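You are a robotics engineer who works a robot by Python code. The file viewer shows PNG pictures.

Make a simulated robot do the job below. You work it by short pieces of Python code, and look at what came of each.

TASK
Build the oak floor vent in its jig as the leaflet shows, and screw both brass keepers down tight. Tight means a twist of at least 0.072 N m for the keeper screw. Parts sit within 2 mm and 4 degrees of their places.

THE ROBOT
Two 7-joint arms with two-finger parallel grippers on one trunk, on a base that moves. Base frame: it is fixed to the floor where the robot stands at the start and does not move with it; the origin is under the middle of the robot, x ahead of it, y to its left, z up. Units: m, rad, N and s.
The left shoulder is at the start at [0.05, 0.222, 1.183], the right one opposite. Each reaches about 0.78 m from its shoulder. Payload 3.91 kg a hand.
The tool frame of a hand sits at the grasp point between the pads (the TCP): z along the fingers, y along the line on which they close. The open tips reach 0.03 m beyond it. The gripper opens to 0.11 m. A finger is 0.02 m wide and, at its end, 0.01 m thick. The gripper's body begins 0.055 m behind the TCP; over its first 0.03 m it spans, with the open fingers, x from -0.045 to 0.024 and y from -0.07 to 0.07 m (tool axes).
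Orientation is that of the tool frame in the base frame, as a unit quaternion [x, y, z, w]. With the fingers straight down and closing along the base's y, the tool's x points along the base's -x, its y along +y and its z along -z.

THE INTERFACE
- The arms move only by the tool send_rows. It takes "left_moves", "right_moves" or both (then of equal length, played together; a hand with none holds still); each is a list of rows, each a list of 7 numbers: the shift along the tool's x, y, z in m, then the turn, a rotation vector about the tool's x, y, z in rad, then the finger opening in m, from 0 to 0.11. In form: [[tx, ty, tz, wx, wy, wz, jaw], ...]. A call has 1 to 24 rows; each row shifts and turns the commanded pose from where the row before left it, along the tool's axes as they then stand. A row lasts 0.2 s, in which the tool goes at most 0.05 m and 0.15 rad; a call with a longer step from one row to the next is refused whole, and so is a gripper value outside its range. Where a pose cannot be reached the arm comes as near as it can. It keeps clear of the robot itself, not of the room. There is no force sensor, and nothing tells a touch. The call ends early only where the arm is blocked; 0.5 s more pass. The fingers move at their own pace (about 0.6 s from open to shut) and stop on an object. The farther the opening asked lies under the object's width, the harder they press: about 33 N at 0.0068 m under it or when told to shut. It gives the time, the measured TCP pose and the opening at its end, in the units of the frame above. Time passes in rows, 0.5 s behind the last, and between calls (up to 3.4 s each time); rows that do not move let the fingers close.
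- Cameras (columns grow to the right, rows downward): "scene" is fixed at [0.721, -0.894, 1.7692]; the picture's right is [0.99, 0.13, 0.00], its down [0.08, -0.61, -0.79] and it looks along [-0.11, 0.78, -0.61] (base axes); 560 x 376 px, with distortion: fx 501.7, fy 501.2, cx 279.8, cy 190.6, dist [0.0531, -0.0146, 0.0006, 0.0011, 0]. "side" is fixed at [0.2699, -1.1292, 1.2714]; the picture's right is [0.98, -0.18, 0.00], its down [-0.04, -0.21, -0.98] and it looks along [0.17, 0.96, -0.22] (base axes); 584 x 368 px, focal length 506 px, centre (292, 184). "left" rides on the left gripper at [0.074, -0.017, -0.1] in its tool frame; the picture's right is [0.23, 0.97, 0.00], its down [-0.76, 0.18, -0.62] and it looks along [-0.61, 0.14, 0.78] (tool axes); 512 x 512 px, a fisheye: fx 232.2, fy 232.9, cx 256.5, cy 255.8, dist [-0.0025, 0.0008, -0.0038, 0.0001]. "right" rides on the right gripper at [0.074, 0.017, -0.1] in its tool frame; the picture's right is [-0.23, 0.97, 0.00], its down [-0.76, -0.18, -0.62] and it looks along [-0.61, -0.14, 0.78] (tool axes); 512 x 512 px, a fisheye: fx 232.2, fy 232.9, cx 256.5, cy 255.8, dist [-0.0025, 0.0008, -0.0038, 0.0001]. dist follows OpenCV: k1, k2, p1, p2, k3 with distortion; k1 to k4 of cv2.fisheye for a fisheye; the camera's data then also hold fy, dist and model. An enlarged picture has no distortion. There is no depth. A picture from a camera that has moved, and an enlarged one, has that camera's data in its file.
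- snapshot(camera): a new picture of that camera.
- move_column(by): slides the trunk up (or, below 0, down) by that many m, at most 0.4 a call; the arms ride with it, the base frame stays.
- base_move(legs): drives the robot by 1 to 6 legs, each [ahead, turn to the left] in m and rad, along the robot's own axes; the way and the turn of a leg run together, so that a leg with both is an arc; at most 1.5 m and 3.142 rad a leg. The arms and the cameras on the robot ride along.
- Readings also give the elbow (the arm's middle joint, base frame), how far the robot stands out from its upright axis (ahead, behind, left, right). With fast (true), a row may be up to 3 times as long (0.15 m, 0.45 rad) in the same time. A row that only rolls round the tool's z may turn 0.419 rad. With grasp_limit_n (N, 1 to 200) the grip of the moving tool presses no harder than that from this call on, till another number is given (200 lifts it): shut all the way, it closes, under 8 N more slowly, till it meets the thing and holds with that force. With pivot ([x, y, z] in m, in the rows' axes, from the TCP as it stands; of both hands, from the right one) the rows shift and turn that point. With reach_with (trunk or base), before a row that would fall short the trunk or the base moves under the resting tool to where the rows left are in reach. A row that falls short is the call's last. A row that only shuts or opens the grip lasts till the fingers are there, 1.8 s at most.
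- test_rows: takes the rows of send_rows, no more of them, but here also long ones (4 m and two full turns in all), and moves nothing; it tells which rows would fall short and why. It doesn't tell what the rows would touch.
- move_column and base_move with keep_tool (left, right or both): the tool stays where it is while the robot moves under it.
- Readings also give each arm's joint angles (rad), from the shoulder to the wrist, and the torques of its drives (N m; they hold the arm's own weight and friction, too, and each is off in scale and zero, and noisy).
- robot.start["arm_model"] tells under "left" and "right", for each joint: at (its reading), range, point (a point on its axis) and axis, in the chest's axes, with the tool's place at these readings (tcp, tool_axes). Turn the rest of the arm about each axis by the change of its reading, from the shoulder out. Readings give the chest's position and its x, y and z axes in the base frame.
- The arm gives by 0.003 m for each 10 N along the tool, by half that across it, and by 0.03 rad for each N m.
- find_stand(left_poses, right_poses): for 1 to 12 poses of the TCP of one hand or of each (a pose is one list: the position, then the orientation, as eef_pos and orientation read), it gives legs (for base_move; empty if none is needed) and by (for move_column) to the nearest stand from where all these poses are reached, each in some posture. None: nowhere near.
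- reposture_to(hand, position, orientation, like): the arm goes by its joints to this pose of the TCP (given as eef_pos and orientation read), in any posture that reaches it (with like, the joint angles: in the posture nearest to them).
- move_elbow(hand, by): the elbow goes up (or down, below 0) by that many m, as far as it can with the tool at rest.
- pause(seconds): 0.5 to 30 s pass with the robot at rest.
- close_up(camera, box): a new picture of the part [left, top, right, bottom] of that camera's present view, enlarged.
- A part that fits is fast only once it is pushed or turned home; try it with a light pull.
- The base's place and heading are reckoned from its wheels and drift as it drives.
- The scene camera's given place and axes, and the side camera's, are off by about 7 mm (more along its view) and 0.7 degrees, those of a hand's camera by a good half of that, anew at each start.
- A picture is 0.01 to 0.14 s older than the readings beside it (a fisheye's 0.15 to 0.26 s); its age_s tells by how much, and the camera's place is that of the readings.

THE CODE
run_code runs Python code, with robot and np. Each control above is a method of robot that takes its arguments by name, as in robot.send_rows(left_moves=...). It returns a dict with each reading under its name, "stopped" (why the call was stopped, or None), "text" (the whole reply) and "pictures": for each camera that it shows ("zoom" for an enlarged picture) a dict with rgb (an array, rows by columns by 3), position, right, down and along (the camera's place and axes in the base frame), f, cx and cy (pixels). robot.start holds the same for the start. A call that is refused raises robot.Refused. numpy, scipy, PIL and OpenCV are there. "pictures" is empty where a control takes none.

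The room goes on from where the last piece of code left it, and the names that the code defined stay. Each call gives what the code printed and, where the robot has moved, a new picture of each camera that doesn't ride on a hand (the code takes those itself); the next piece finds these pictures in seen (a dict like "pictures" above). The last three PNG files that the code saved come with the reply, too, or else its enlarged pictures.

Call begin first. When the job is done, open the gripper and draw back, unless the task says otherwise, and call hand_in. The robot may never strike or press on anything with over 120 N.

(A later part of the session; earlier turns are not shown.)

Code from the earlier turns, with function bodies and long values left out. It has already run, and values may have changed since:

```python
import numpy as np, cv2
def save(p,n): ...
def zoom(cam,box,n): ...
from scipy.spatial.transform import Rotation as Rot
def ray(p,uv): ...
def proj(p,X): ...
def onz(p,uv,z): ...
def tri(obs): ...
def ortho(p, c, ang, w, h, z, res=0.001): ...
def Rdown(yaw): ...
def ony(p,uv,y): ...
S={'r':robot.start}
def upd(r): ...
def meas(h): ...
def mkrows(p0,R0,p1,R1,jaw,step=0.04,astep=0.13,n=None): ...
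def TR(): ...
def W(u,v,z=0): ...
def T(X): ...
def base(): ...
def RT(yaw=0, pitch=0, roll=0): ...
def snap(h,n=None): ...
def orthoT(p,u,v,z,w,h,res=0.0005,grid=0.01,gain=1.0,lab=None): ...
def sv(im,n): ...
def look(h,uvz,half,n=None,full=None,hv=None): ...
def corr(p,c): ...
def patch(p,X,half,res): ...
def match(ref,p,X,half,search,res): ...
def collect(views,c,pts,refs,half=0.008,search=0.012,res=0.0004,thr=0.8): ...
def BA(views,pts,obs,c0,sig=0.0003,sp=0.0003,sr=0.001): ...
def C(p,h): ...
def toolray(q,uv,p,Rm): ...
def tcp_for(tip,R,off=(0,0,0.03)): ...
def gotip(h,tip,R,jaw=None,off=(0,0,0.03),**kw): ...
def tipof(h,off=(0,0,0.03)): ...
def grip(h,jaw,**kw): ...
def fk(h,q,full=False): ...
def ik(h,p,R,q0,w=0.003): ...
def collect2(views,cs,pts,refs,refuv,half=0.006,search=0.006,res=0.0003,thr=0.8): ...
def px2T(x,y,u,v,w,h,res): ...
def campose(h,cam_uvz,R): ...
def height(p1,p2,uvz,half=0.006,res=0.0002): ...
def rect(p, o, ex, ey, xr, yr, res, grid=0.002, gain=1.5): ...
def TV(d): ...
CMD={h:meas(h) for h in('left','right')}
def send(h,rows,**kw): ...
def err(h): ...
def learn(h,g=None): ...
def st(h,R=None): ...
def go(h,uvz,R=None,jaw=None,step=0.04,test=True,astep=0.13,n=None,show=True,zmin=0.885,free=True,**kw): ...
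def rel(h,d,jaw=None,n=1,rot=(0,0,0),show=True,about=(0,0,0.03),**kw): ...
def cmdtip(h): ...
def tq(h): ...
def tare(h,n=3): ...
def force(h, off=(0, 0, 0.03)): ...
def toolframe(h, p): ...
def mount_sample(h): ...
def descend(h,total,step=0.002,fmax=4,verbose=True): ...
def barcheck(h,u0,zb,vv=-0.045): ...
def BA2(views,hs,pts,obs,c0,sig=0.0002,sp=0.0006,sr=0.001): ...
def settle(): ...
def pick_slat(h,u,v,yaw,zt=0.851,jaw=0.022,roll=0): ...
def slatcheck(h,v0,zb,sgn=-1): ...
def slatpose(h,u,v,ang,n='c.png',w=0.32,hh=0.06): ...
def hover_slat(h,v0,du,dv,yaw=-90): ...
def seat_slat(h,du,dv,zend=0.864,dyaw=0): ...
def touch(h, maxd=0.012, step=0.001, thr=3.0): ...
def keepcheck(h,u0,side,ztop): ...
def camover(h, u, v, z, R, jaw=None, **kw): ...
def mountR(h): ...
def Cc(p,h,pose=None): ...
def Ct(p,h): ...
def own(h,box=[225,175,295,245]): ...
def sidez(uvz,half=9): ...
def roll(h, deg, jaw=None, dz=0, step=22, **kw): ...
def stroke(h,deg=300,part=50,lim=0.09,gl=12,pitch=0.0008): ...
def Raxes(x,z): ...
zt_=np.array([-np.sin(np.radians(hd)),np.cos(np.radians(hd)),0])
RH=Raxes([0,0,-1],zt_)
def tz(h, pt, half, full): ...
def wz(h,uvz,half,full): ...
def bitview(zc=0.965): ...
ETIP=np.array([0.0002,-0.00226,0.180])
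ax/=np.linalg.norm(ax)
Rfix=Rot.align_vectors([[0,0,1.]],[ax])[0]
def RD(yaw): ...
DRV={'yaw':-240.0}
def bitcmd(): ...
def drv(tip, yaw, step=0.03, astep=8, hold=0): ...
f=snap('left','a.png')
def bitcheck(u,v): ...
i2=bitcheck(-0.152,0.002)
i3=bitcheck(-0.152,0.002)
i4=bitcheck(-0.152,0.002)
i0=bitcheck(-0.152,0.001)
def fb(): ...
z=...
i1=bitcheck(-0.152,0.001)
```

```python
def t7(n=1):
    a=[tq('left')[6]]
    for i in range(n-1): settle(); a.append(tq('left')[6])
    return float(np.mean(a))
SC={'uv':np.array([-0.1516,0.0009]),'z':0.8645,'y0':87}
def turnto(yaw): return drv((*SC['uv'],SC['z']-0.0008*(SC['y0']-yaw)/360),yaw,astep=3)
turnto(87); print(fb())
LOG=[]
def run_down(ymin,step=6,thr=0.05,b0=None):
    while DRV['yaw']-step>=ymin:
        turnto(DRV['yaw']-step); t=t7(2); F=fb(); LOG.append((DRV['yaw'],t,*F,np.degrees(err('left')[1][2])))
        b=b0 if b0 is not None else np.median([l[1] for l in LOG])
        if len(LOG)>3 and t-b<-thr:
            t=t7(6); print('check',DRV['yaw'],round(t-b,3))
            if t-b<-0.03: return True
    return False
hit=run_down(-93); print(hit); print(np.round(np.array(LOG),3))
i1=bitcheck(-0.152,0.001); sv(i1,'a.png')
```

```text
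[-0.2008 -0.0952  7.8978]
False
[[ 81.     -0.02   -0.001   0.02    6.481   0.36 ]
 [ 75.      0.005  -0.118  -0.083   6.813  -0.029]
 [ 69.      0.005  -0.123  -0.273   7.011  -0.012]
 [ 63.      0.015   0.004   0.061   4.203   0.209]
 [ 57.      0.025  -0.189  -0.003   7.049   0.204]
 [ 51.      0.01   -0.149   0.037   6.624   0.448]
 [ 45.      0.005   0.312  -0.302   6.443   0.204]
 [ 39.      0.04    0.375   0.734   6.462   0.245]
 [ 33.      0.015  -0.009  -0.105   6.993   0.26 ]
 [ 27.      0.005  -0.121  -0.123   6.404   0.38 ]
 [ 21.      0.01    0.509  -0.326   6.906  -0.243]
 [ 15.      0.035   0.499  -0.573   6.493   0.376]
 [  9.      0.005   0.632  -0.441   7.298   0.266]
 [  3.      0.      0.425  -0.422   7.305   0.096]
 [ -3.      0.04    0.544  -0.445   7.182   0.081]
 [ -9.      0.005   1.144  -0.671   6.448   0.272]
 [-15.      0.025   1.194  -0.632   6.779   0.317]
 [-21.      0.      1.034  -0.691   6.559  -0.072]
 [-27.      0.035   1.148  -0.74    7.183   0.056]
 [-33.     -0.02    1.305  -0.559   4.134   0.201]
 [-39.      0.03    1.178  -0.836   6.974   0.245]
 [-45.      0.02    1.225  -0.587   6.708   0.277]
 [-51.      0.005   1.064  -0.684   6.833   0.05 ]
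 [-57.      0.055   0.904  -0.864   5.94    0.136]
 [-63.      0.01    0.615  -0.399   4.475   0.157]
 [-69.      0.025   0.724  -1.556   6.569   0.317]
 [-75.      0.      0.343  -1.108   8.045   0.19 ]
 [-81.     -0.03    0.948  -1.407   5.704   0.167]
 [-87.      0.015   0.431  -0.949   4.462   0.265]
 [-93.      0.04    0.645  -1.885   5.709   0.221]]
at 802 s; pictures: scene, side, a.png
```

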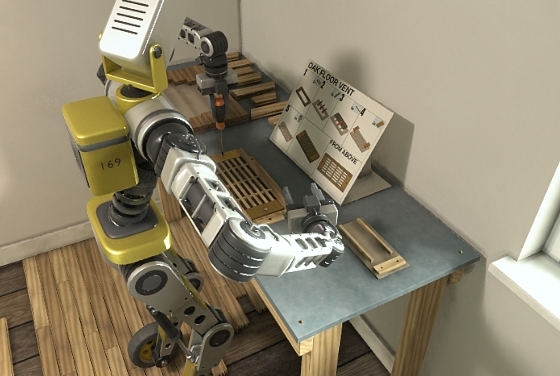

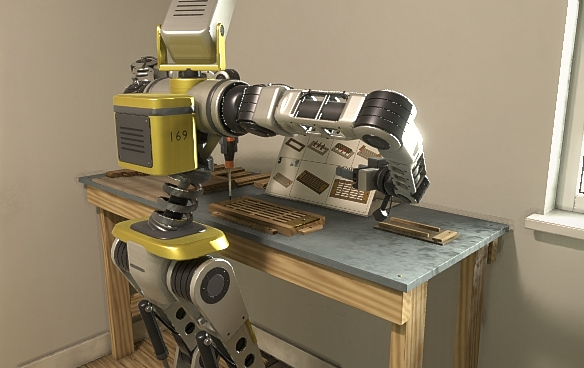

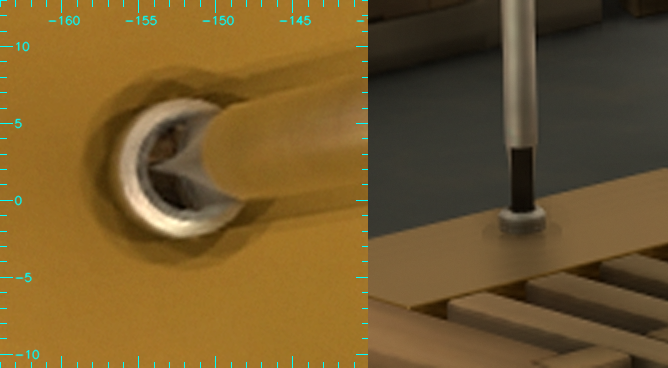

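```python
SC['uv']=np.array([-0.1516,0.0002]); SC['z']-=0.0003
n0=len(LOG); hit=run_down(-231,b0=0.015); print(hit); print(np.round(np.array(LOG[n0:]),3)); st('left')
i1=bitcheck(-0.152,0.001); sv(i1,'a.png')
```

```text
False
[[ -99.       0.035    0.295   -0.749    7.072    0.108]
 [-105.       0.05     0.222   -0.917    7.189    0.067]
 [-111.       0.       0.465   -1.519    7.587   -0.007]
 [-117.       0.03     0.183   -1.27     8.096   -0.114]
 [-123.      -0.01    -0.196   -0.871    6.629   -0.12 ]
 [-129.       0.      -0.157   -0.95     7.177   -0.198]
 [-135.       0.005   -0.47    -0.964    6.925    0.367]
 [-141.       0.015   -0.24    -1.077    7.7      0.336]
 [-147.       0.045   -0.202   -1.375    7.639    0.26 ]
 [-153.       0.015   -0.612   -1.454    7.107    0.221]
 [-159.       0.01    -0.53    -1.444    7.594    0.167]
 [-165.      -0.005   -0.292   -0.772    7.082    0.272]
 [-171.       0.035   -0.268   -0.858    6.782    0.222]
 [-177.       0.02    -0.235   -0.668    6.97     0.24 ]
 [-183.      -0.02    -0.443    0.07     4.638    0.332]
 [-189.       0.025   -0.289    0.168    3.617    0.16 ]
 [-195.       0.01    -0.571    0.336    4.25     0.069]
 [-201.       0.005   -1.051   -0.151    7.712    0.151]
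 [-207.       0.015   -0.516   -0.425    6.434    0.167]
 [-213.      -0.015   -0.551    0.004    6.533    0.197]
 [-219.       0.035   -0.7      0.285    7.448    0.126]
 [-225.       0.015   -0.697    0.062    6.296    0.159]
 [-231.      -0.005   -0.638    0.13     7.002    0.162]]
left tip [-0.1518 -0.0006  1.0155] err mm [-0.  -0.9  2. ] deg [0.38 0.32 0.16] grip 0.0288 q [ 1.87  1.01 -1.68  2.32  1.79 -1.57 -2.76]
at 830 s; pictures: scene, side, a.png
```

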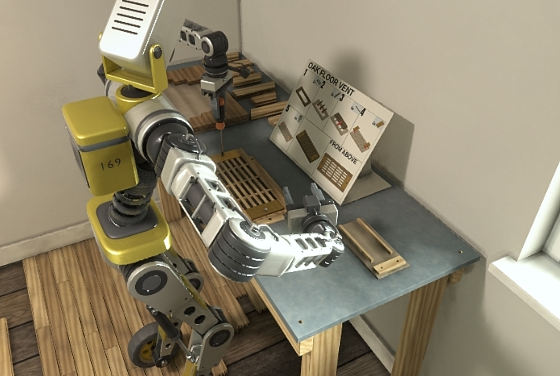

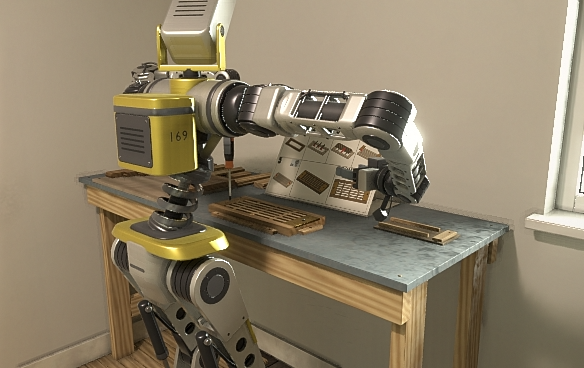

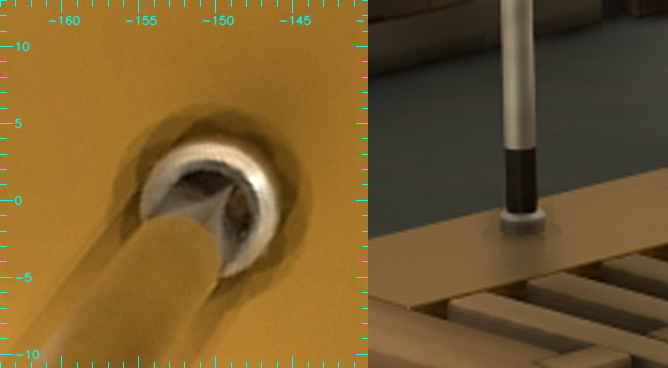

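```python
drv((-0.1518,0.0004,0.870),-231,step=0.003); drv((-0.1518,0.0004,0.876),-231)
drv((-0.1518,0.0006,0.876),39); settle(); i0=bitcheck(-0.152,0.001)
drv((-0.1518,0.0006,0.869),39,step=0.004); settle(); i1=bitcheck(-0.152,0.001); sv(np.hstack([i0,i1]),'a.png')
```

```text
at 841 s; pictures: scene, side, a.png
```

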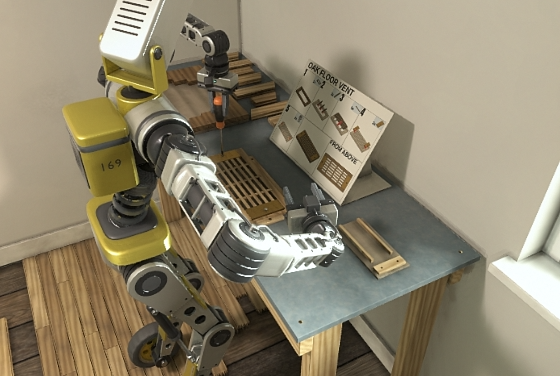

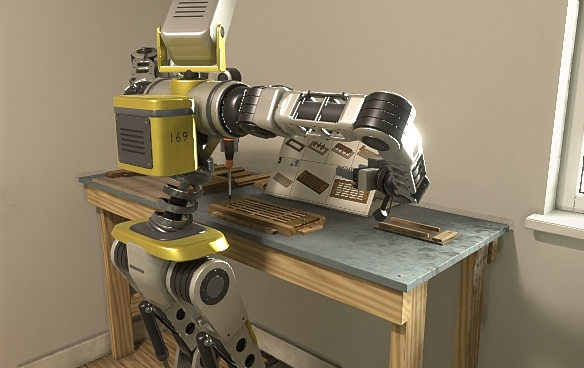

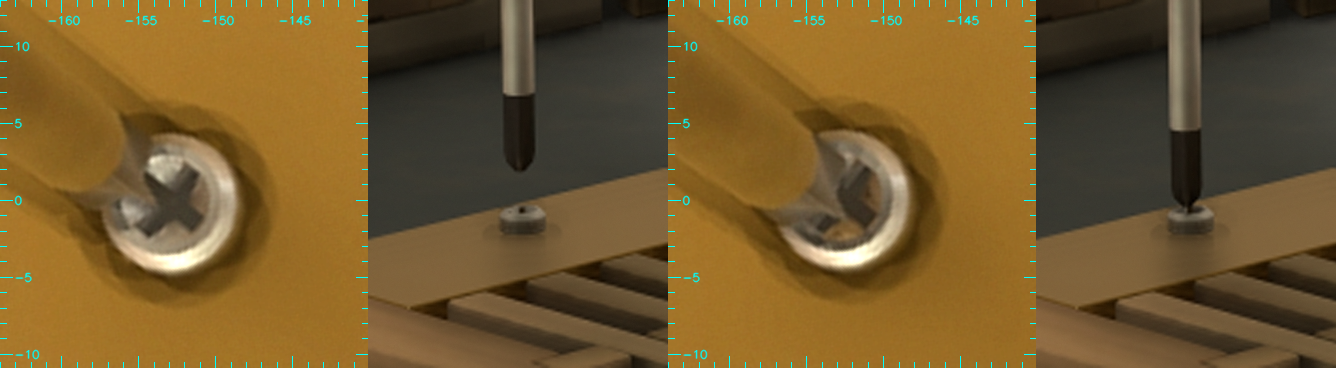

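```python
def insert(uv,yaw,z0=0.869,zend=0.8635):
    drv((*uv,z0),yaw); tare('left',3); z=z0
    while z>zend+1e-6:
        z=max(z-0.001,zend); drv((*uv,z),yaw); print('%.4f'%z,np.round(fb(),1),end='; ')
    SC.update(uv=np.array(uv),z=z,y0=yaw); print()
insert((-0.1515,0.0008),44)
i0=bitcheck(-0.152,0.001)
n0=len(LOG); hit=run_down(-136,step=4,b0=0.015); print(hit); print(np.round(np.array(LOG[n0:]),3)); st('left')
i1=bitcheck(-0.152,0.001); sv(np.hstack([i0,i1]),'a.png')
```

```text
0.8680 [-0.1 -0.3  1.9]; 0.8670 [-0.1 -0.1  2. ]; 0.8660 [-0.2 -0.3  2.7]; 0.8650 [0.  0.  2.8]; 0.8640 [ 0.  -0.2  5. ]; 0.8635 [ 0.  -0.   4.1]; 
check 16 -0.013
check 12 -0.023
check 4 -0.028
check 0 -0.013
check -4 -0.02
check -8 -0.033
True
[[40.     0.005 -0.008 -0.132  3.447 -0.255]
 [36.     0.005  0.626 -0.481  4.417  0.058]
 [32.    -0.03   0.101  0.009  5.139  0.116]
 [28.    -0.03   0.036 -0.048  4.508 -0.207]
 [24.    -0.02  -0.071 -0.193  3.758  0.353]
 [20.    -0.025  0.048 -0.18   3.923  0.143]
 [16.    -0.04   0.75  -0.567  4.372  0.042]
 [12.    -0.05   0.517 -0.627  6.352  0.096]
 [ 8.    -0.015  0.363 -0.694  6.912  0.139]
 [ 4.    -0.055  0.157 -1.114  7.481  0.075]
 [ 0.    -0.045  0.585 -0.613  7.324  0.091]
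 [-4.    -0.06   0.438 -0.585  6.387 -0.113]
 [-8.    -0.06   1.333 -0.848  4.447  0.218]]
left tip [-0.1508  0.001   1.0154] err mm [0.8 0.2 2. ] deg [-0.15  0.15  0.22] grip 0.0288 q [ 2.11  0.96 -1.94  2.32  1.85 -1.44  1.12]
at 876 s; pictures: scene, side, a.png
```

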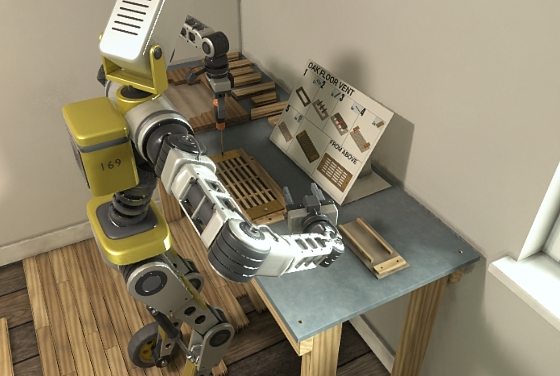

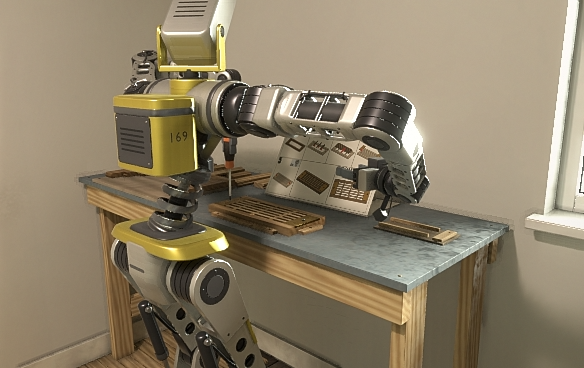

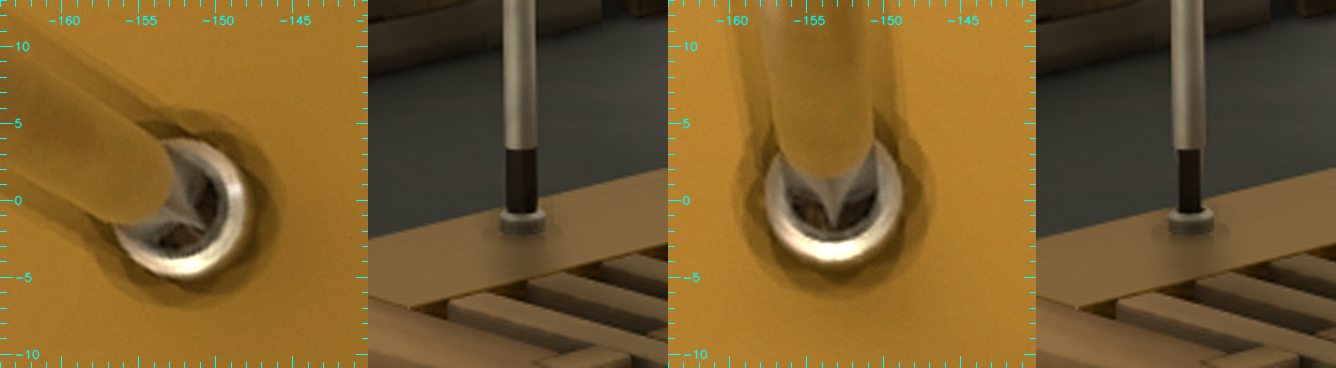

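```python
SC['uv']=np.array([-0.1513,0.0004]); SC['z']-=0.0015; turnto(DRV['yaw']); print(fb())
L2=[]
def steps(n,step=2,k=3):
    out=[]
    for i in range(n):
        r=turnto(DRV['yaw']-step); a=[tq('left')[6]]; ts=[r['clock']]; F=fb()
        for j in range(k-1): settle(); a.append(tq('left')[6]); ts.append(S['r']['clock'])
        out.append((DRV['yaw'],*a,*F,S['r']['left_joint angles'][6],S['r']['left_grip_width']))
    out=np.array(out); L2.append(out); print(np.round(out,3)); print('mean',out[:,1:1+k].mean(0)-0.015,np.diff(ts))
steps(6,2,4)
i1=bitcheck(-0.152,0.001); sv(i1,'a.png')
```

```text
[ 0.9454 -0.5562  8.791 ]
[[-10.     -0.04   -0.05   -0.04   -0.02    0.595  -0.729   9.429   1.089   0.029]
 [-12.      0.01   -0.06   -0.01   -0.06    0.414  -0.441   9.255   1.054   0.029]
 [-14.     -0.13   -0.07   -0.04    0.01    0.649  -0.535   9.254   1.018   0.029]
 [-16.     -0.11   -0.02   -0.03   -0.04    0.729  -0.724   8.685   0.991   0.029]
 [-18.     -0.12   -0.03   -0.05   -0.03    0.498  -0.677   8.58    0.955   0.029]
 [-20.     -0.17   -0.09   -0.01   -0.01    1.525  -1.359   8.916   0.916   0.029]]
mean [-0.1083 -0.0683 -0.045  -0.04  ] [0.5 0.5 0.5]
at 889 s; pictures: scene, side, a.png
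```

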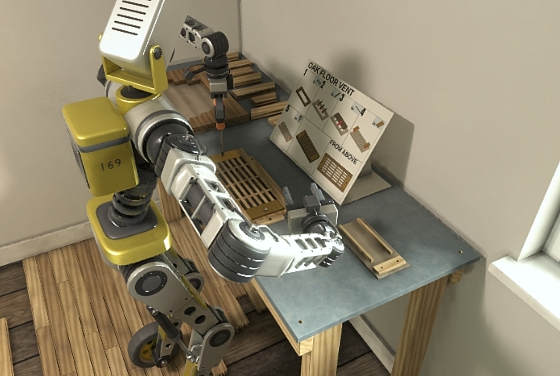

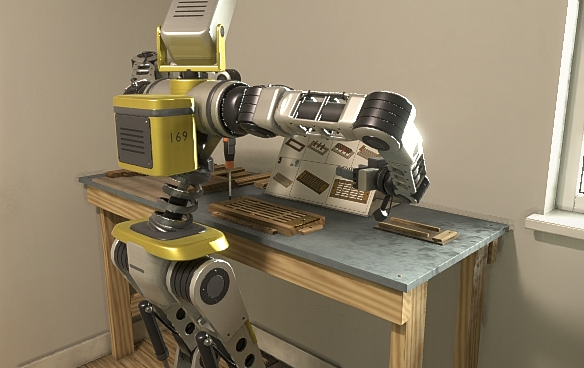

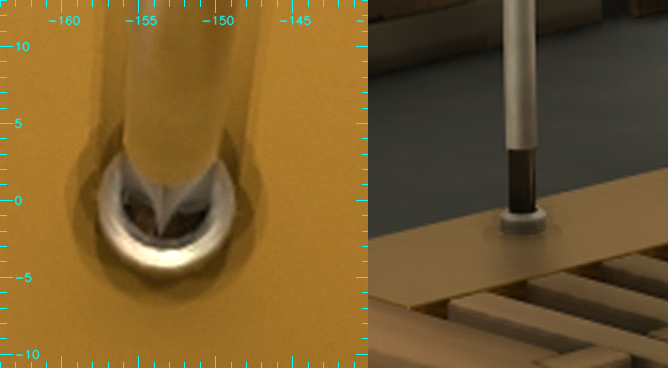

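```python
print(DRV,SC,ETIP)
print(bitcmd())
```

```text
{'yaw': -20} {'uv': array([-0.1513,  0.0004]), 'z': 0.8620000000000001, 'y0': 44} [ 0.0002 -0.0023  0.18  ]
[-0.1513  0.0004  0.8619]
at 889 s; pictures: none, as the robot has not moved
```

```python
drv((-0.1513,0.0004,0.866),DRV['yaw'],step=0.002)
drv((-0.1513,0.0004,0.872),DRV['yaw'],step=0.003)
drv((-0.1513,0.0004,0.890),DRV['yaw'],step=0.01)
settle()
im=bitcheck(-0.152,0.0)
import cv2
sv(cv2.resize(im,None,fx=1.6,fy=1.6,interpolation=cv2.INTER_CUBIC),'a.png'); st('left')
```

```text
left tip [-0.1506  0.0003  1.0405] err mm [ 1.  -0.1  0.5] deg [-0.06  0.5   0.19] grip 0.0288 q [ 2.17  0.95 -1.9   2.3   1.92 -1.5   0.9 ]
at 892 s; pictures: scene, side, a.png
```

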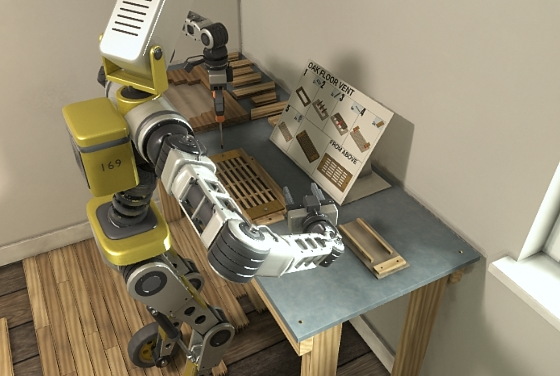

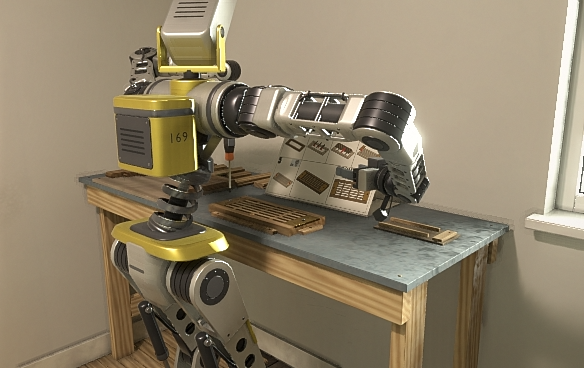

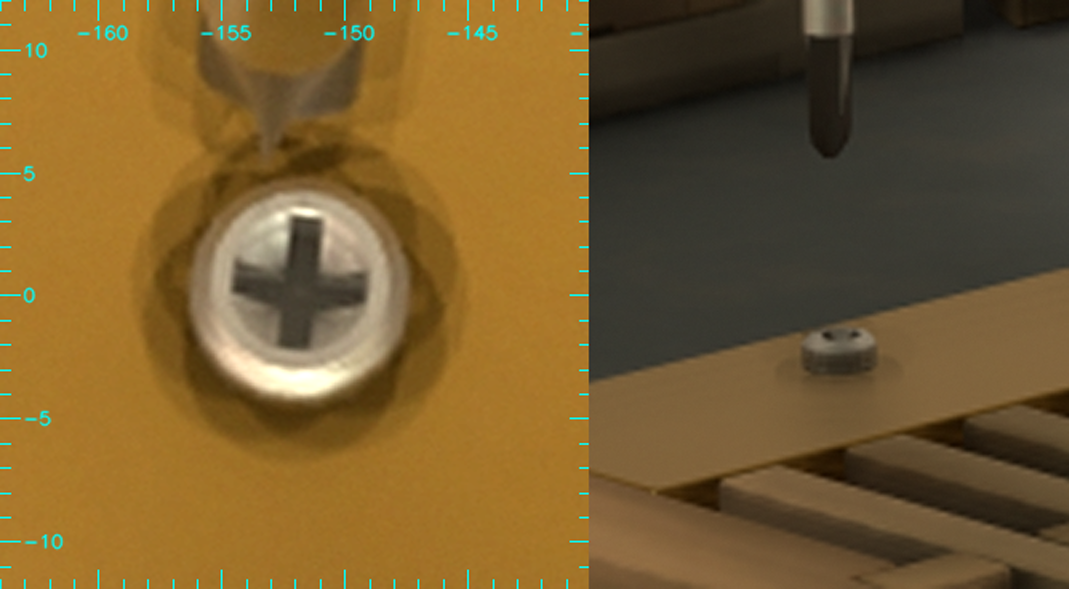

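```python
np.set_printoptions(linewidth=200,suppress=True)
print(np.round(np.array(LOG)[-30:],3))
for o in L2: print(np.round(o,3))
```

```text
[[-135.       0.005   -0.47    -0.964    6.925    0.367]
 [-141.       0.015   -0.24    -1.077    7.7      0.336]
 [-147.       0.045   -0.202   -1.375    7.639    0.26 ]
 [-153.       0.015   -0.612   -1.454    7.107    0.221]
 [-159.       0.01    -0.53    -1.444    7.594    0.167]
 [-165.      -0.005   -0.292   -0.772    7.082    0.272]
 [-171.       0.035   -0.268   -0.858    6.782    0.222]
 [-177.       0.02    -0.235   -0.668    6.97     0.24 ]
 [-183.      -0.02    -0.443    0.07     4.638    0.332]
 [-189.       0.025   -0.289    0.168    3.617    0.16 ]
 [-195.       0.01    -0.571    0.336    4.25     0.069]
 [-201.       0.005   -1.051   -0.151    7.712    0.151]
 [-207.       0.015   -0.516   -0.425    6.434    0.167]
 [-213.      -0.015   -0.551    0.004    6.533    0.197]
 [-219.       0.035   -0.7      0.285    7.448    0.126]
 [-225.       0.015   -0.697    0.062    6.296    0.159]
 [-231.      -0.005   -0.638    0.13     7.002    0.162]
 [  40.       0.005   -0.008   -0.132    3.447   -0.255]
 [  36.       0.005    0.626   -0.481    4.417    0.058]
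 [  32.      -0.03     0.101    0.009    5.139    0.116]
 [  28.      -0.03     0.036   -0.048    4.508   -0.207]
 [  24.      -0.02    -0.071   -0.193    3.758    0.353]
 [  20.      -0.025    0.048   -0.18     3.923    0.143]
 [  16.      -0.04     0.75    -0.567    4.372    0.042]
 [  12.      -0.05     0.517   -0.627    6.352    0.096]
 [   8.      -0.015    0.363   -0.694    6.912    0.139]
 [   4.      -0.055    0.157   -1.114    7.481    0.075]
 [   0.      -0.045    0.585   -0.613    7.324    0.091]
 [  -4.      -0.06     0.438   -0.585    6.387   -0.113]
 [  -8.      -0.06     1.333   -0.848    4.447    0.218]]
[[-10.     -0.04   -0.05   -0.04   -0.02    0.595  -0.729   9.429   1.089   0.029]
 [-12.      0.01   -0.06   -0.01   -0.06    0.414  -0.441   9.255   1.054   0.029]
 [-14.     -0.13   -0.07   -0.04    0.01    0.649  -0.535   9.254   1.018   0.029]
 [-16.     -0.11   -0.02   -0.03   -0.04    0.729  -0.724   8.685   0.991   0.029]
 [-18.     -0.12   -0.03   -0.05   -0.03    0.498  -0.677   8.58    0.955   0.029]
 [-20.     -0.17   -0.09   -0.01   -0.01    1.525  -1.359   8.916   0.916   0.029]]
at 892 s; pictures: none, as the robot has not moved
```

```python
f=snap('left'); b=bitcmd(); print(b)
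z=wz('left',(b[0],b[1],b[2]+0.004),np.array([0.008,0.008,0.008]),f)
a=cv2.resize(np.clip(z['rgb']*1.6,0,255).astype(np.uint8),(500,500))
z2=wz('left',(b[0],b[1],b[2]+0.11),np.array([0.025,0.025,0.04]),f)
c=cv2.resize(np.clip(z2['rgb']*1.3,0,255).astype(np.uint8),(500,500))
sv(np.hstack([a,c]),'a.png')
for k in ['zl1','zl2','zr1','zr2','z1','d5','d6']: print(k,globals()[k]['rgb'].shape)
sv(np.hstack([cv2.resize(globals()[k]['rgb'],(330,330)) for k in ['zl1','zl2','zr1','zr2']]),'b.png')
```

```text
[-0.1513  0.0004  0.89  ]
zl1 (512, 512, 3)
zl2 (512, 512, 3)
zr1 (512, 512, 3)
zr2 (512, 512, 3)
z1 (512, 512, 3)
d5 (512, 512, 3)
d6 (512, 512, 3)
at 892 s; pictures: a.png, b.png
```

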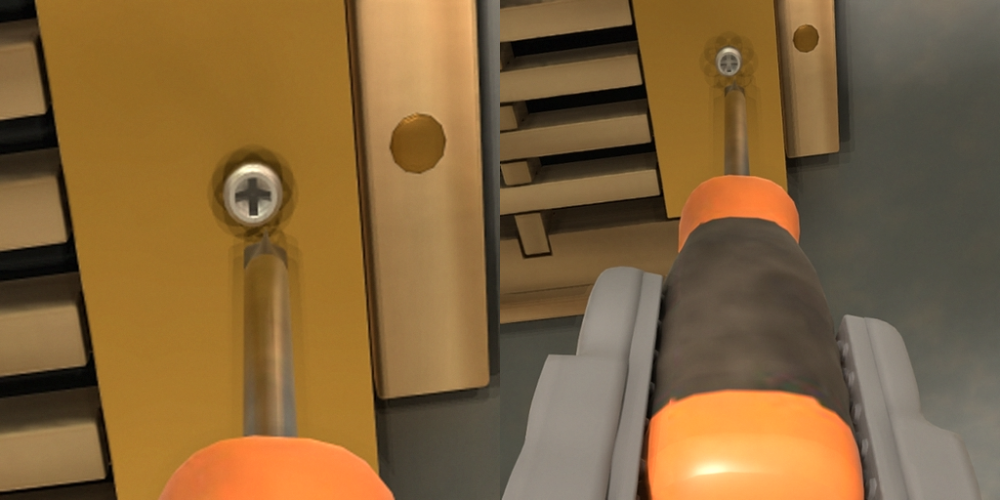

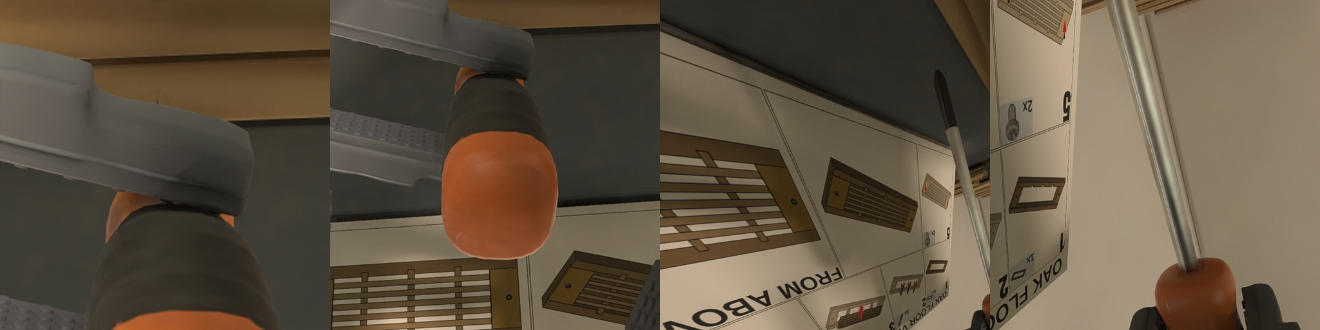

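```python
drv((-0.1513,0.0004,0.872),-7)
insert((-0.1513,0.0004),-7,z0=0.869,zend=0.862)
print([round(t7(1),3)]+[ (settle(),round(t7(1),3))[1] for i in range(5)])
steps(10,step=2,k=3)
```

```text
0.8680 [-0.1 -0.1  1. ]; 0.8670 [ 0.3  0.3 -1.1]; 0.8660 [ 0.4 -0.4  2. ]; 0.8650 [-0.  -0.9  5. ]; 0.8640 [ 0.5 -0.4  6. ]; 0.8630 [ 0.1 -0.6  9.4]; 0.8620 [ 0.3 -1.3 12.7]; 
[0.01, 0.09, 0.04, 0.03, 0.09, 0.09]
[[ -9.     -0.01    0.02    0.02   -0.021  -0.637   9.158   1.105   0.029]
 [-11.     -0.03   -0.01    0.02   -0.071  -0.646   8.062   1.063   0.029]
 [-13.     -0.01    0.      0.      0.322  -0.856   7.914   1.026   0.029]
 [-15.     -0.02    0.01   -0.02    0.665  -0.536   8.795   0.998   0.029]
 [-17.     -0.1    -0.06   -0.02    0.471  -0.92    7.927   0.96    0.029]
 [-19.     -0.14   -0.04   -0.11    1.092  -1.246   7.856   0.929   0.029]
 [-21.     -0.04   -0.01    0.01    0.883  -1.091   7.56    0.901   0.029]
 [-23.     -0.11   -0.01   -0.04    0.427  -0.903   8.143   0.864   0.029]
 [-25.     -0.09   -0.03   -0.08    1.143  -1.083   7.83    0.833   0.029]
 [-27.     -0.15   -0.05   -0.05    1.163  -1.402   7.962   0.794   0.029]]
mean [-0.085 -0.033 -0.042] [0.6 0.5]
at 915 s; pictures: scene, side
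```

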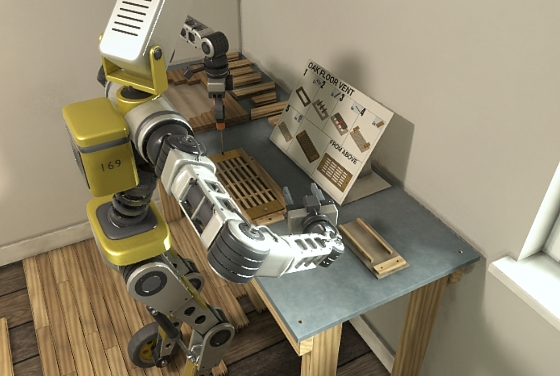

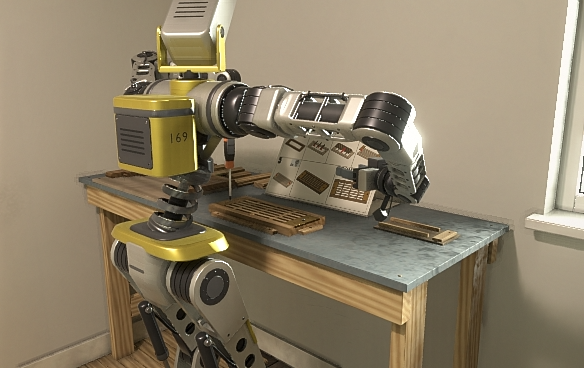

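```python
steps(8,step=3,k=2)
uv=SC['uv']
drv((*uv,0.866),DRV['yaw']+4,step=0.002); drv((*uv,0.872),DRV['yaw'],step=0.003); drv((*uv,0.890),DRV['yaw'],step=0.01); settle()
im=bitcheck(-0.152,0.0); sv(cv2.resize(im,None,fx=1.6,fy=1.6,interpolation=cv2.INTER_CUBIC),'a.png'); print(DRV)
```

```text
[[-30.     -0.15   -0.05    0.397  -0.853   7.749   0.74    0.029]
 [-33.     -0.12   -0.07    0.481  -0.855   8.249   0.7     0.029]
 [-36.     -0.11   -0.1     0.331  -0.635   8.408   0.642   0.029]
 [-39.     -0.15   -0.09    0.184  -1.473   8.272   0.59    0.029]
 [-42.     -0.13   -0.09    1.029  -1.409   7.799   0.541   0.029]
 [-45.     -0.16   -0.13    1.375  -1.474   8.412   0.482   0.029]
 [-48.     -0.13   -0.08    1.063  -1.407   7.863   0.433   0.029]
 [-51.     -0.2    -0.14    0.245  -0.662   7.269   0.377   0.029]]
mean [-0.1588 -0.1087] [0.5]
{'yaw': -47}
at 928 s; pictures: scene, side, a.png
```

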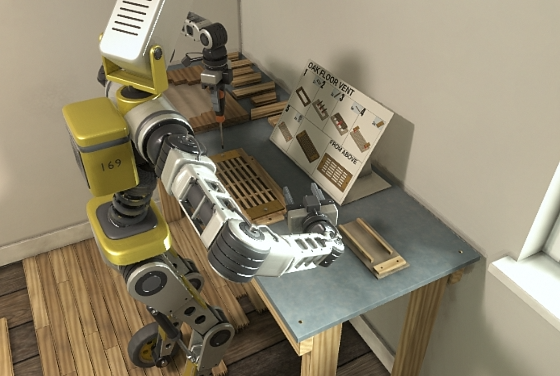

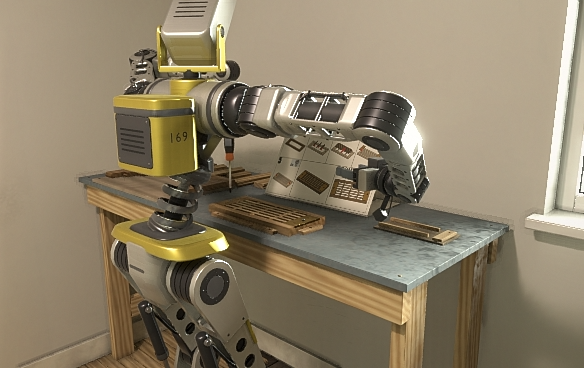

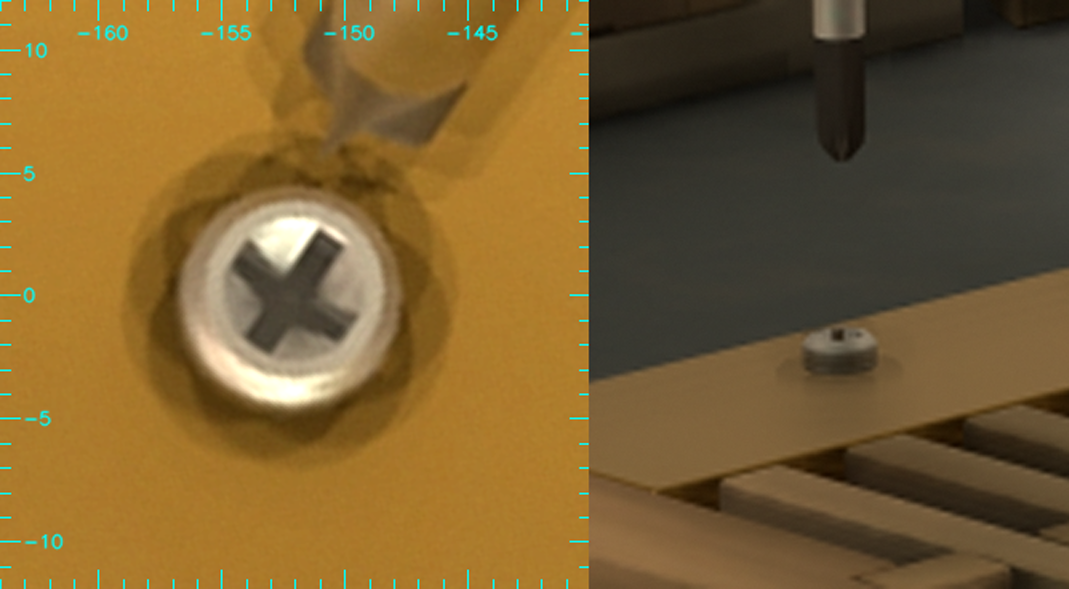

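```python
print(zt_, T(CMD['right'][0]), np.round(S['r']['right_joint angles'],2), np.round(S['r']['left_joint angles'],2))
print([k for k in S['r'].keys()])
p0,R0=CMD['right']
for tgt in [(0.40,0.0,1.03),(0.42,-0.03,1.03),(0.38,0.02,1.03)]:
    rows=mkrows(p0,R0,W(*tgt),R0,0.06,0.04,0.13,None)
    print(tgt,robot.test_rows(right_moves=rows)['text'][:200])
```

```text
[-0.9659  0.2588  0.    ] [0.31 0.02 1.02] [ 1.13  1.68 -1.75  1.98  0.17  1.04  0.88] [ 2.13  0.97 -1.86  2.31  1.9  -1.51  0.44]
['stopped', 'text', 'clock', 'left_eef_pos', 'left_orientation', 'left_grip_width', 'left_joint angles', 'left_joint torques', 'left_elbow', 'right_eef_pos', 'right_orientation', 'right_grip_width', 'right_joint angles', 'right_joint torques', 'right_elbow', 'trunk travel left (down, up)', 'robot x, y, heading', 'stands out', 'chest position', 'chest axes', 'pictures']
(0.4, 0.0, 1.03) every row is in reach
(0.42, -0.03, 1.03) every row is in reach
(0.38, 0.02, 1.03) every row is in reach
at 928 s; pictures: scene, side
```

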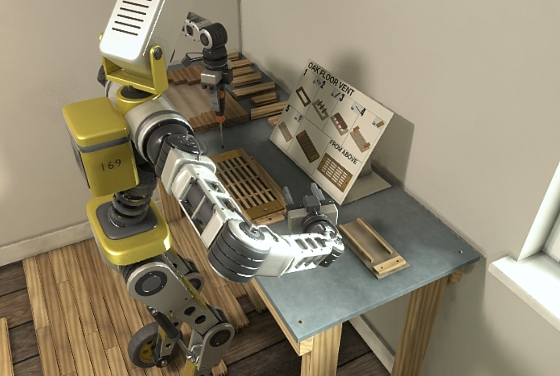

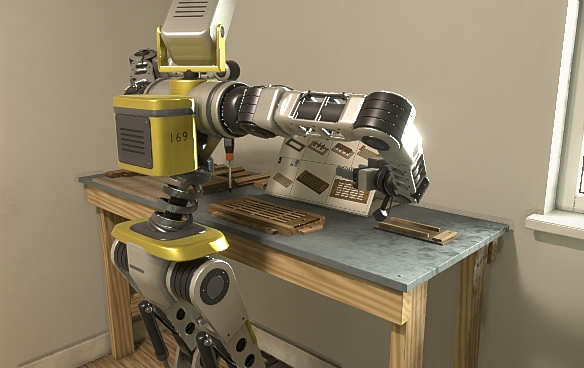

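```python
go('right',(0.40,0.0,1.03),free=False)
drv((-0.1513,0.0004,0.91),-47)
# test the way
p0,R0=CMD['left']; R1=RD(-47); p1=W(0.155,0,0.91)-R1.apply(ETIP)
print(robot.test_rows(left_moves=mkrows(p0,R0,p1,R1,0.0,0.03,0.13,None))['text'][:300])
drv((0.155,0.0,0.91),-47); st('left')
drv((0.155,0.0,0.89),-47,step=0.01); settle()
im=bitcheck(0.155,0.0); sv(cv2.resize(im,None,fx=1.6,fy=1.6,interpolation=cv2.INTER_CUBIC),'a.png'); st('left')
```

```text
right tip [0.3718 0.0082 1.0308] err mm [0.8 0.4 0.9] deg [-0.03 -0.16  0.03] grip 0.0598 q [ 1.1   1.78 -1.72  1.76  0.13  1.36  0.94]
every row is in reach
left tip [ 0.1548 -0.0004  1.0576] err mm [-0.  -0.6 -2.4] deg [ 0.26  0.34 -0.03] grip 0.0288 q [ 2.09 -0.12 -1.7   1.61  2.08 -1.4   0.8 ]
left tip [0.1537 0.0006 1.0379] err mm [-1.1  0.4 -2.1] deg [ 0.26  0.34 -0.03] grip 0.0288 q [ 2.06 -0.13 -1.73  1.63  2.04 -1.36  0.82]
at 934 s; pictures: scene, side, a.png
```

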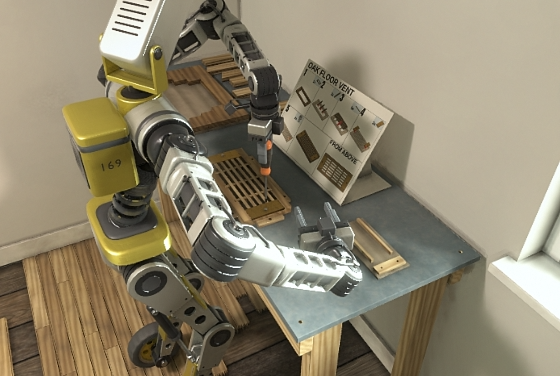

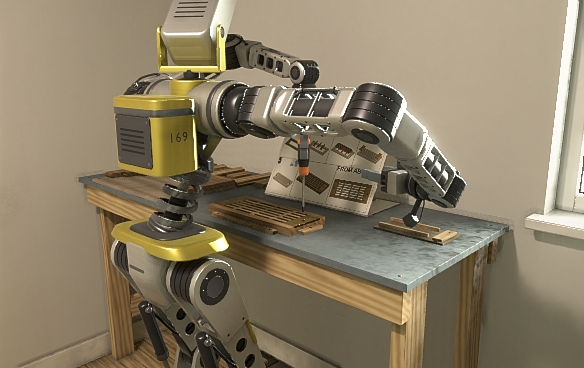

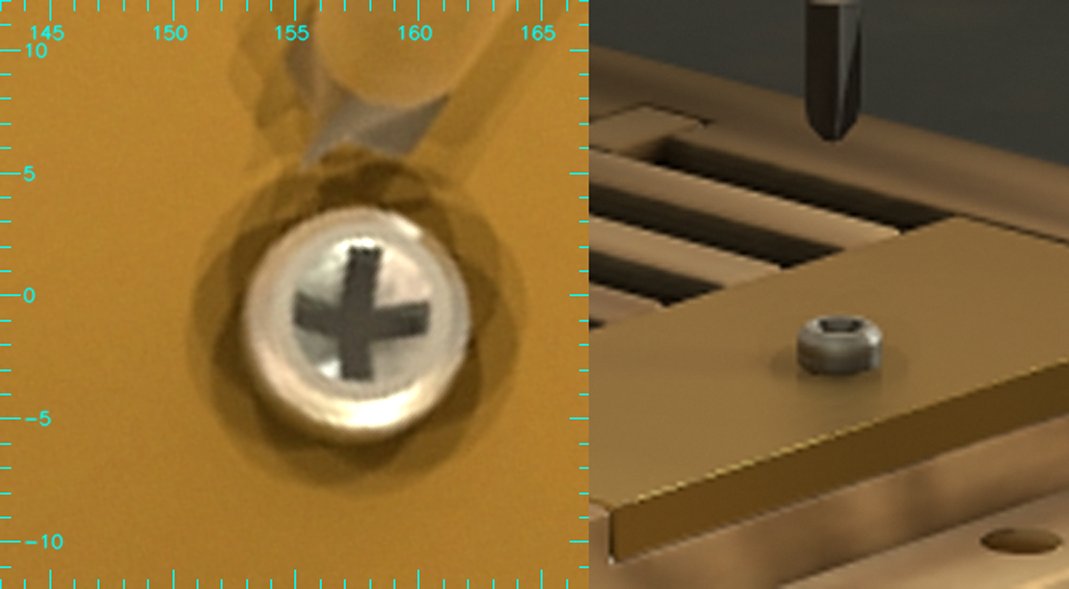

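```python
ims=[]
for y in [-184,-94,-4]:
    drv((0.1575,-0.0007,0.880),y,step=0.005); settle(); ims.append(bitcheck(0.157,0.0)); st('left')
sv(np.vstack(ims),'a.png')
```

```text
left tip [ 0.1573 -0.0001  1.0267] err mm [-0.1  0.5 -3.3] deg [0.18 0.33 0.14] grip 0.0288 q [ 1.83 -0.11 -1.56  1.64  1.82 -1.53 -1.49]
left tip [ 0.1564 -0.0011  1.0268] err mm [-1.  -0.4 -3.2] deg [-0.12  0.2  -0.11] grip 0.0288 q [ 1.95 -0.12 -1.67  1.64  1.93 -1.41  0.05]
left tip [ 0.156  -0.0001  1.0283] err mm [-1.4  0.5 -1.7] deg [ 0.02  0.21 -0.23] grip 0.0288 q [ 2.14 -0.17 -1.83  1.61  2.15 -1.26  1.51]
at 945 s; pictures: scene, side, a.png
```

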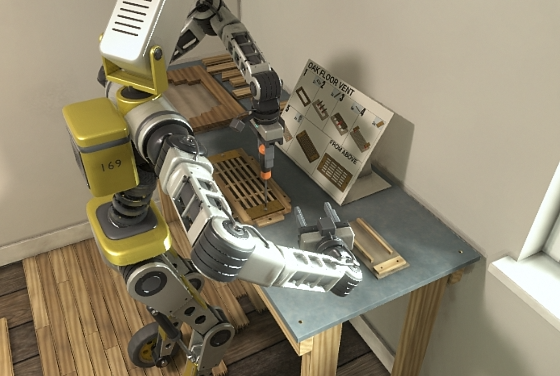

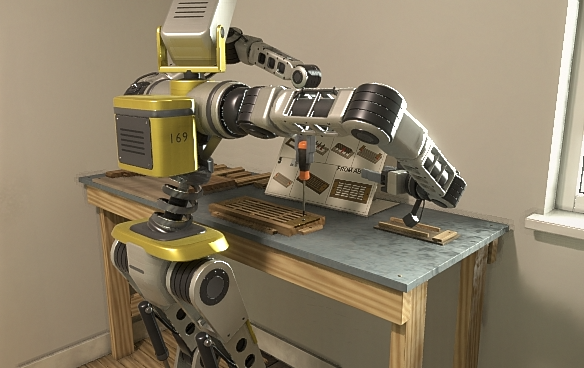

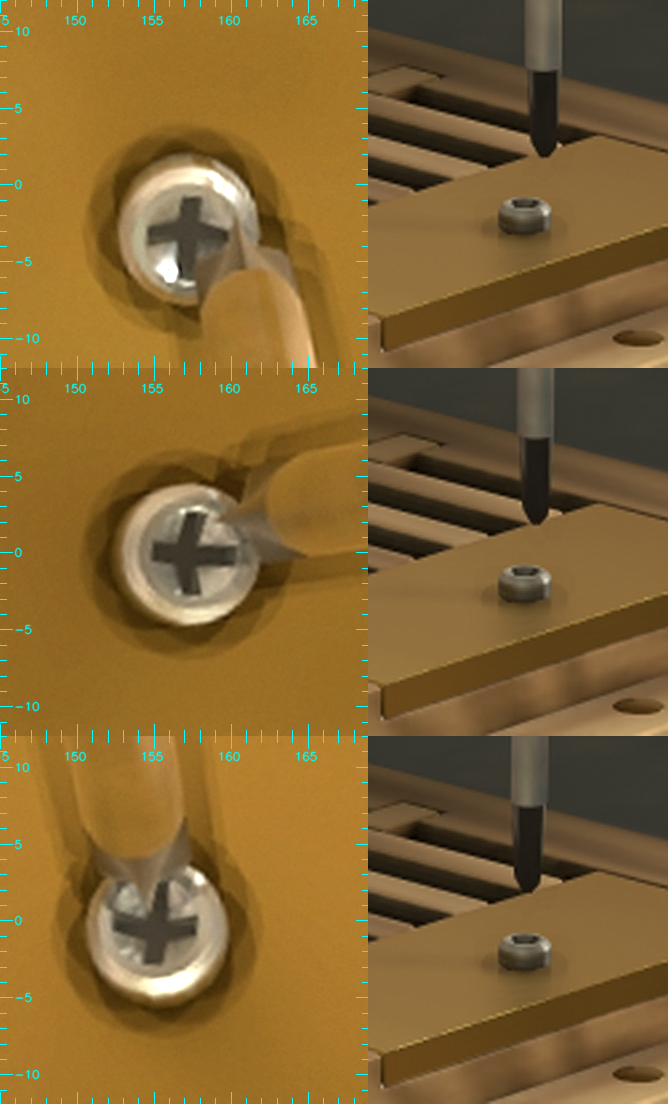

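```python
ETIP0=ETIP.copy()
ETIP=ETIP+RD(-4).inv().apply(TR().apply([-0.001,-0.001,0])); print(ETIP)
ims=[]
for y in [-184,-4]:
    drv((0.1563,-0.0025,0.877),y,step=0.005); settle(); ims.append(bitcheck(0.157,0.0)); st('left')
sv(np.vstack(ims),'a.png')
```

```text
[ 0.0013 -0.0013  0.18  ]
left tip [ 0.1545 -0.0041  1.0245] err mm [-0.7 -0.7 -2.5] deg [0.14 0.23 0.03] grip 0.0288 q [ 1.8  -0.1  -1.55  1.66  1.8  -1.54 -1.48]
left tip [ 0.1577 -0.0001  1.025 ] err mm [ 0.6  1.2 -2. ] deg [0.27 0.24 0.02] grip 0.0288 q [ 2.13 -0.17 -1.83  1.62  2.13 -1.26  1.52]
at 956 s; pictures: scene, side, a.png
```

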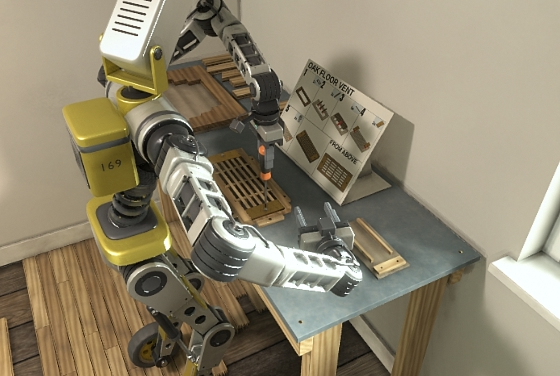

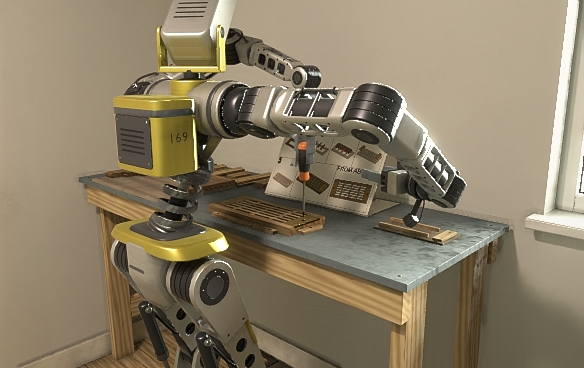

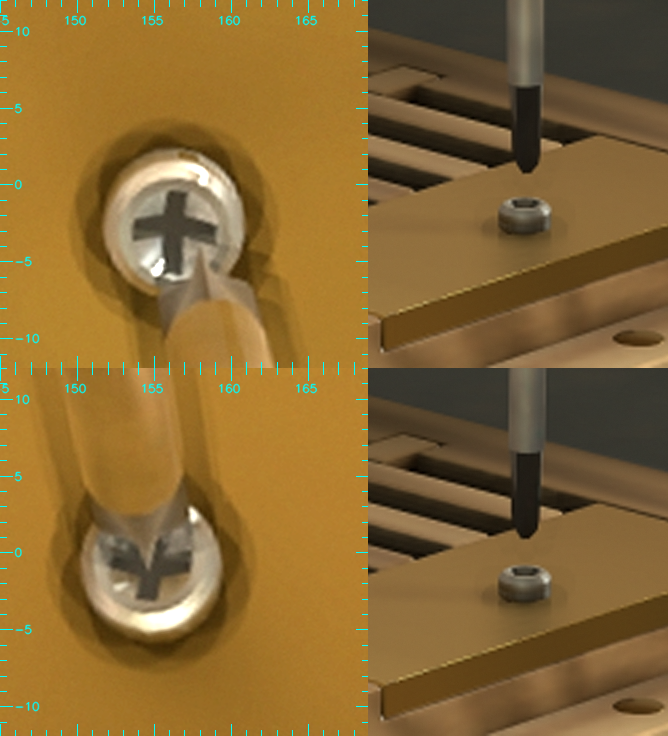

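```python
insert((0.1558,-0.0021),-4,z0=0.874,zend=0.867)
im=bitcheck(0.156,0.0); sv(cv2.resize(im,None,fx=1.5,fy=1.5,interpolation=cv2.INTER_CUBIC),'a.png'); st('left')
```

```text
0.8730 [-0.2 -0.1  1.2]; 0.8720 [-0.3 -0.1  1.9]; 0.8710 [-0.2 -0.   0.6]; 0.8700 [-0.3  0.   0.7]; 0.8690 [ 0.4 -0.1 -0.6]; 0.8680 [-0.1 -0.5  3.7]; 0.8670 [-0.1 -0.3  6.4]; 
left tip [ 0.1578 -0.0012  1.0161] err mm [ 1.2 -0.2 -0.9] deg [ 0.05  0.31 -0.12] grip 0.0288 q [ 2.11 -0.18 -1.84  1.62  2.12 -1.24  1.53]
at 960 s; pictures: scene, side, a.png
```

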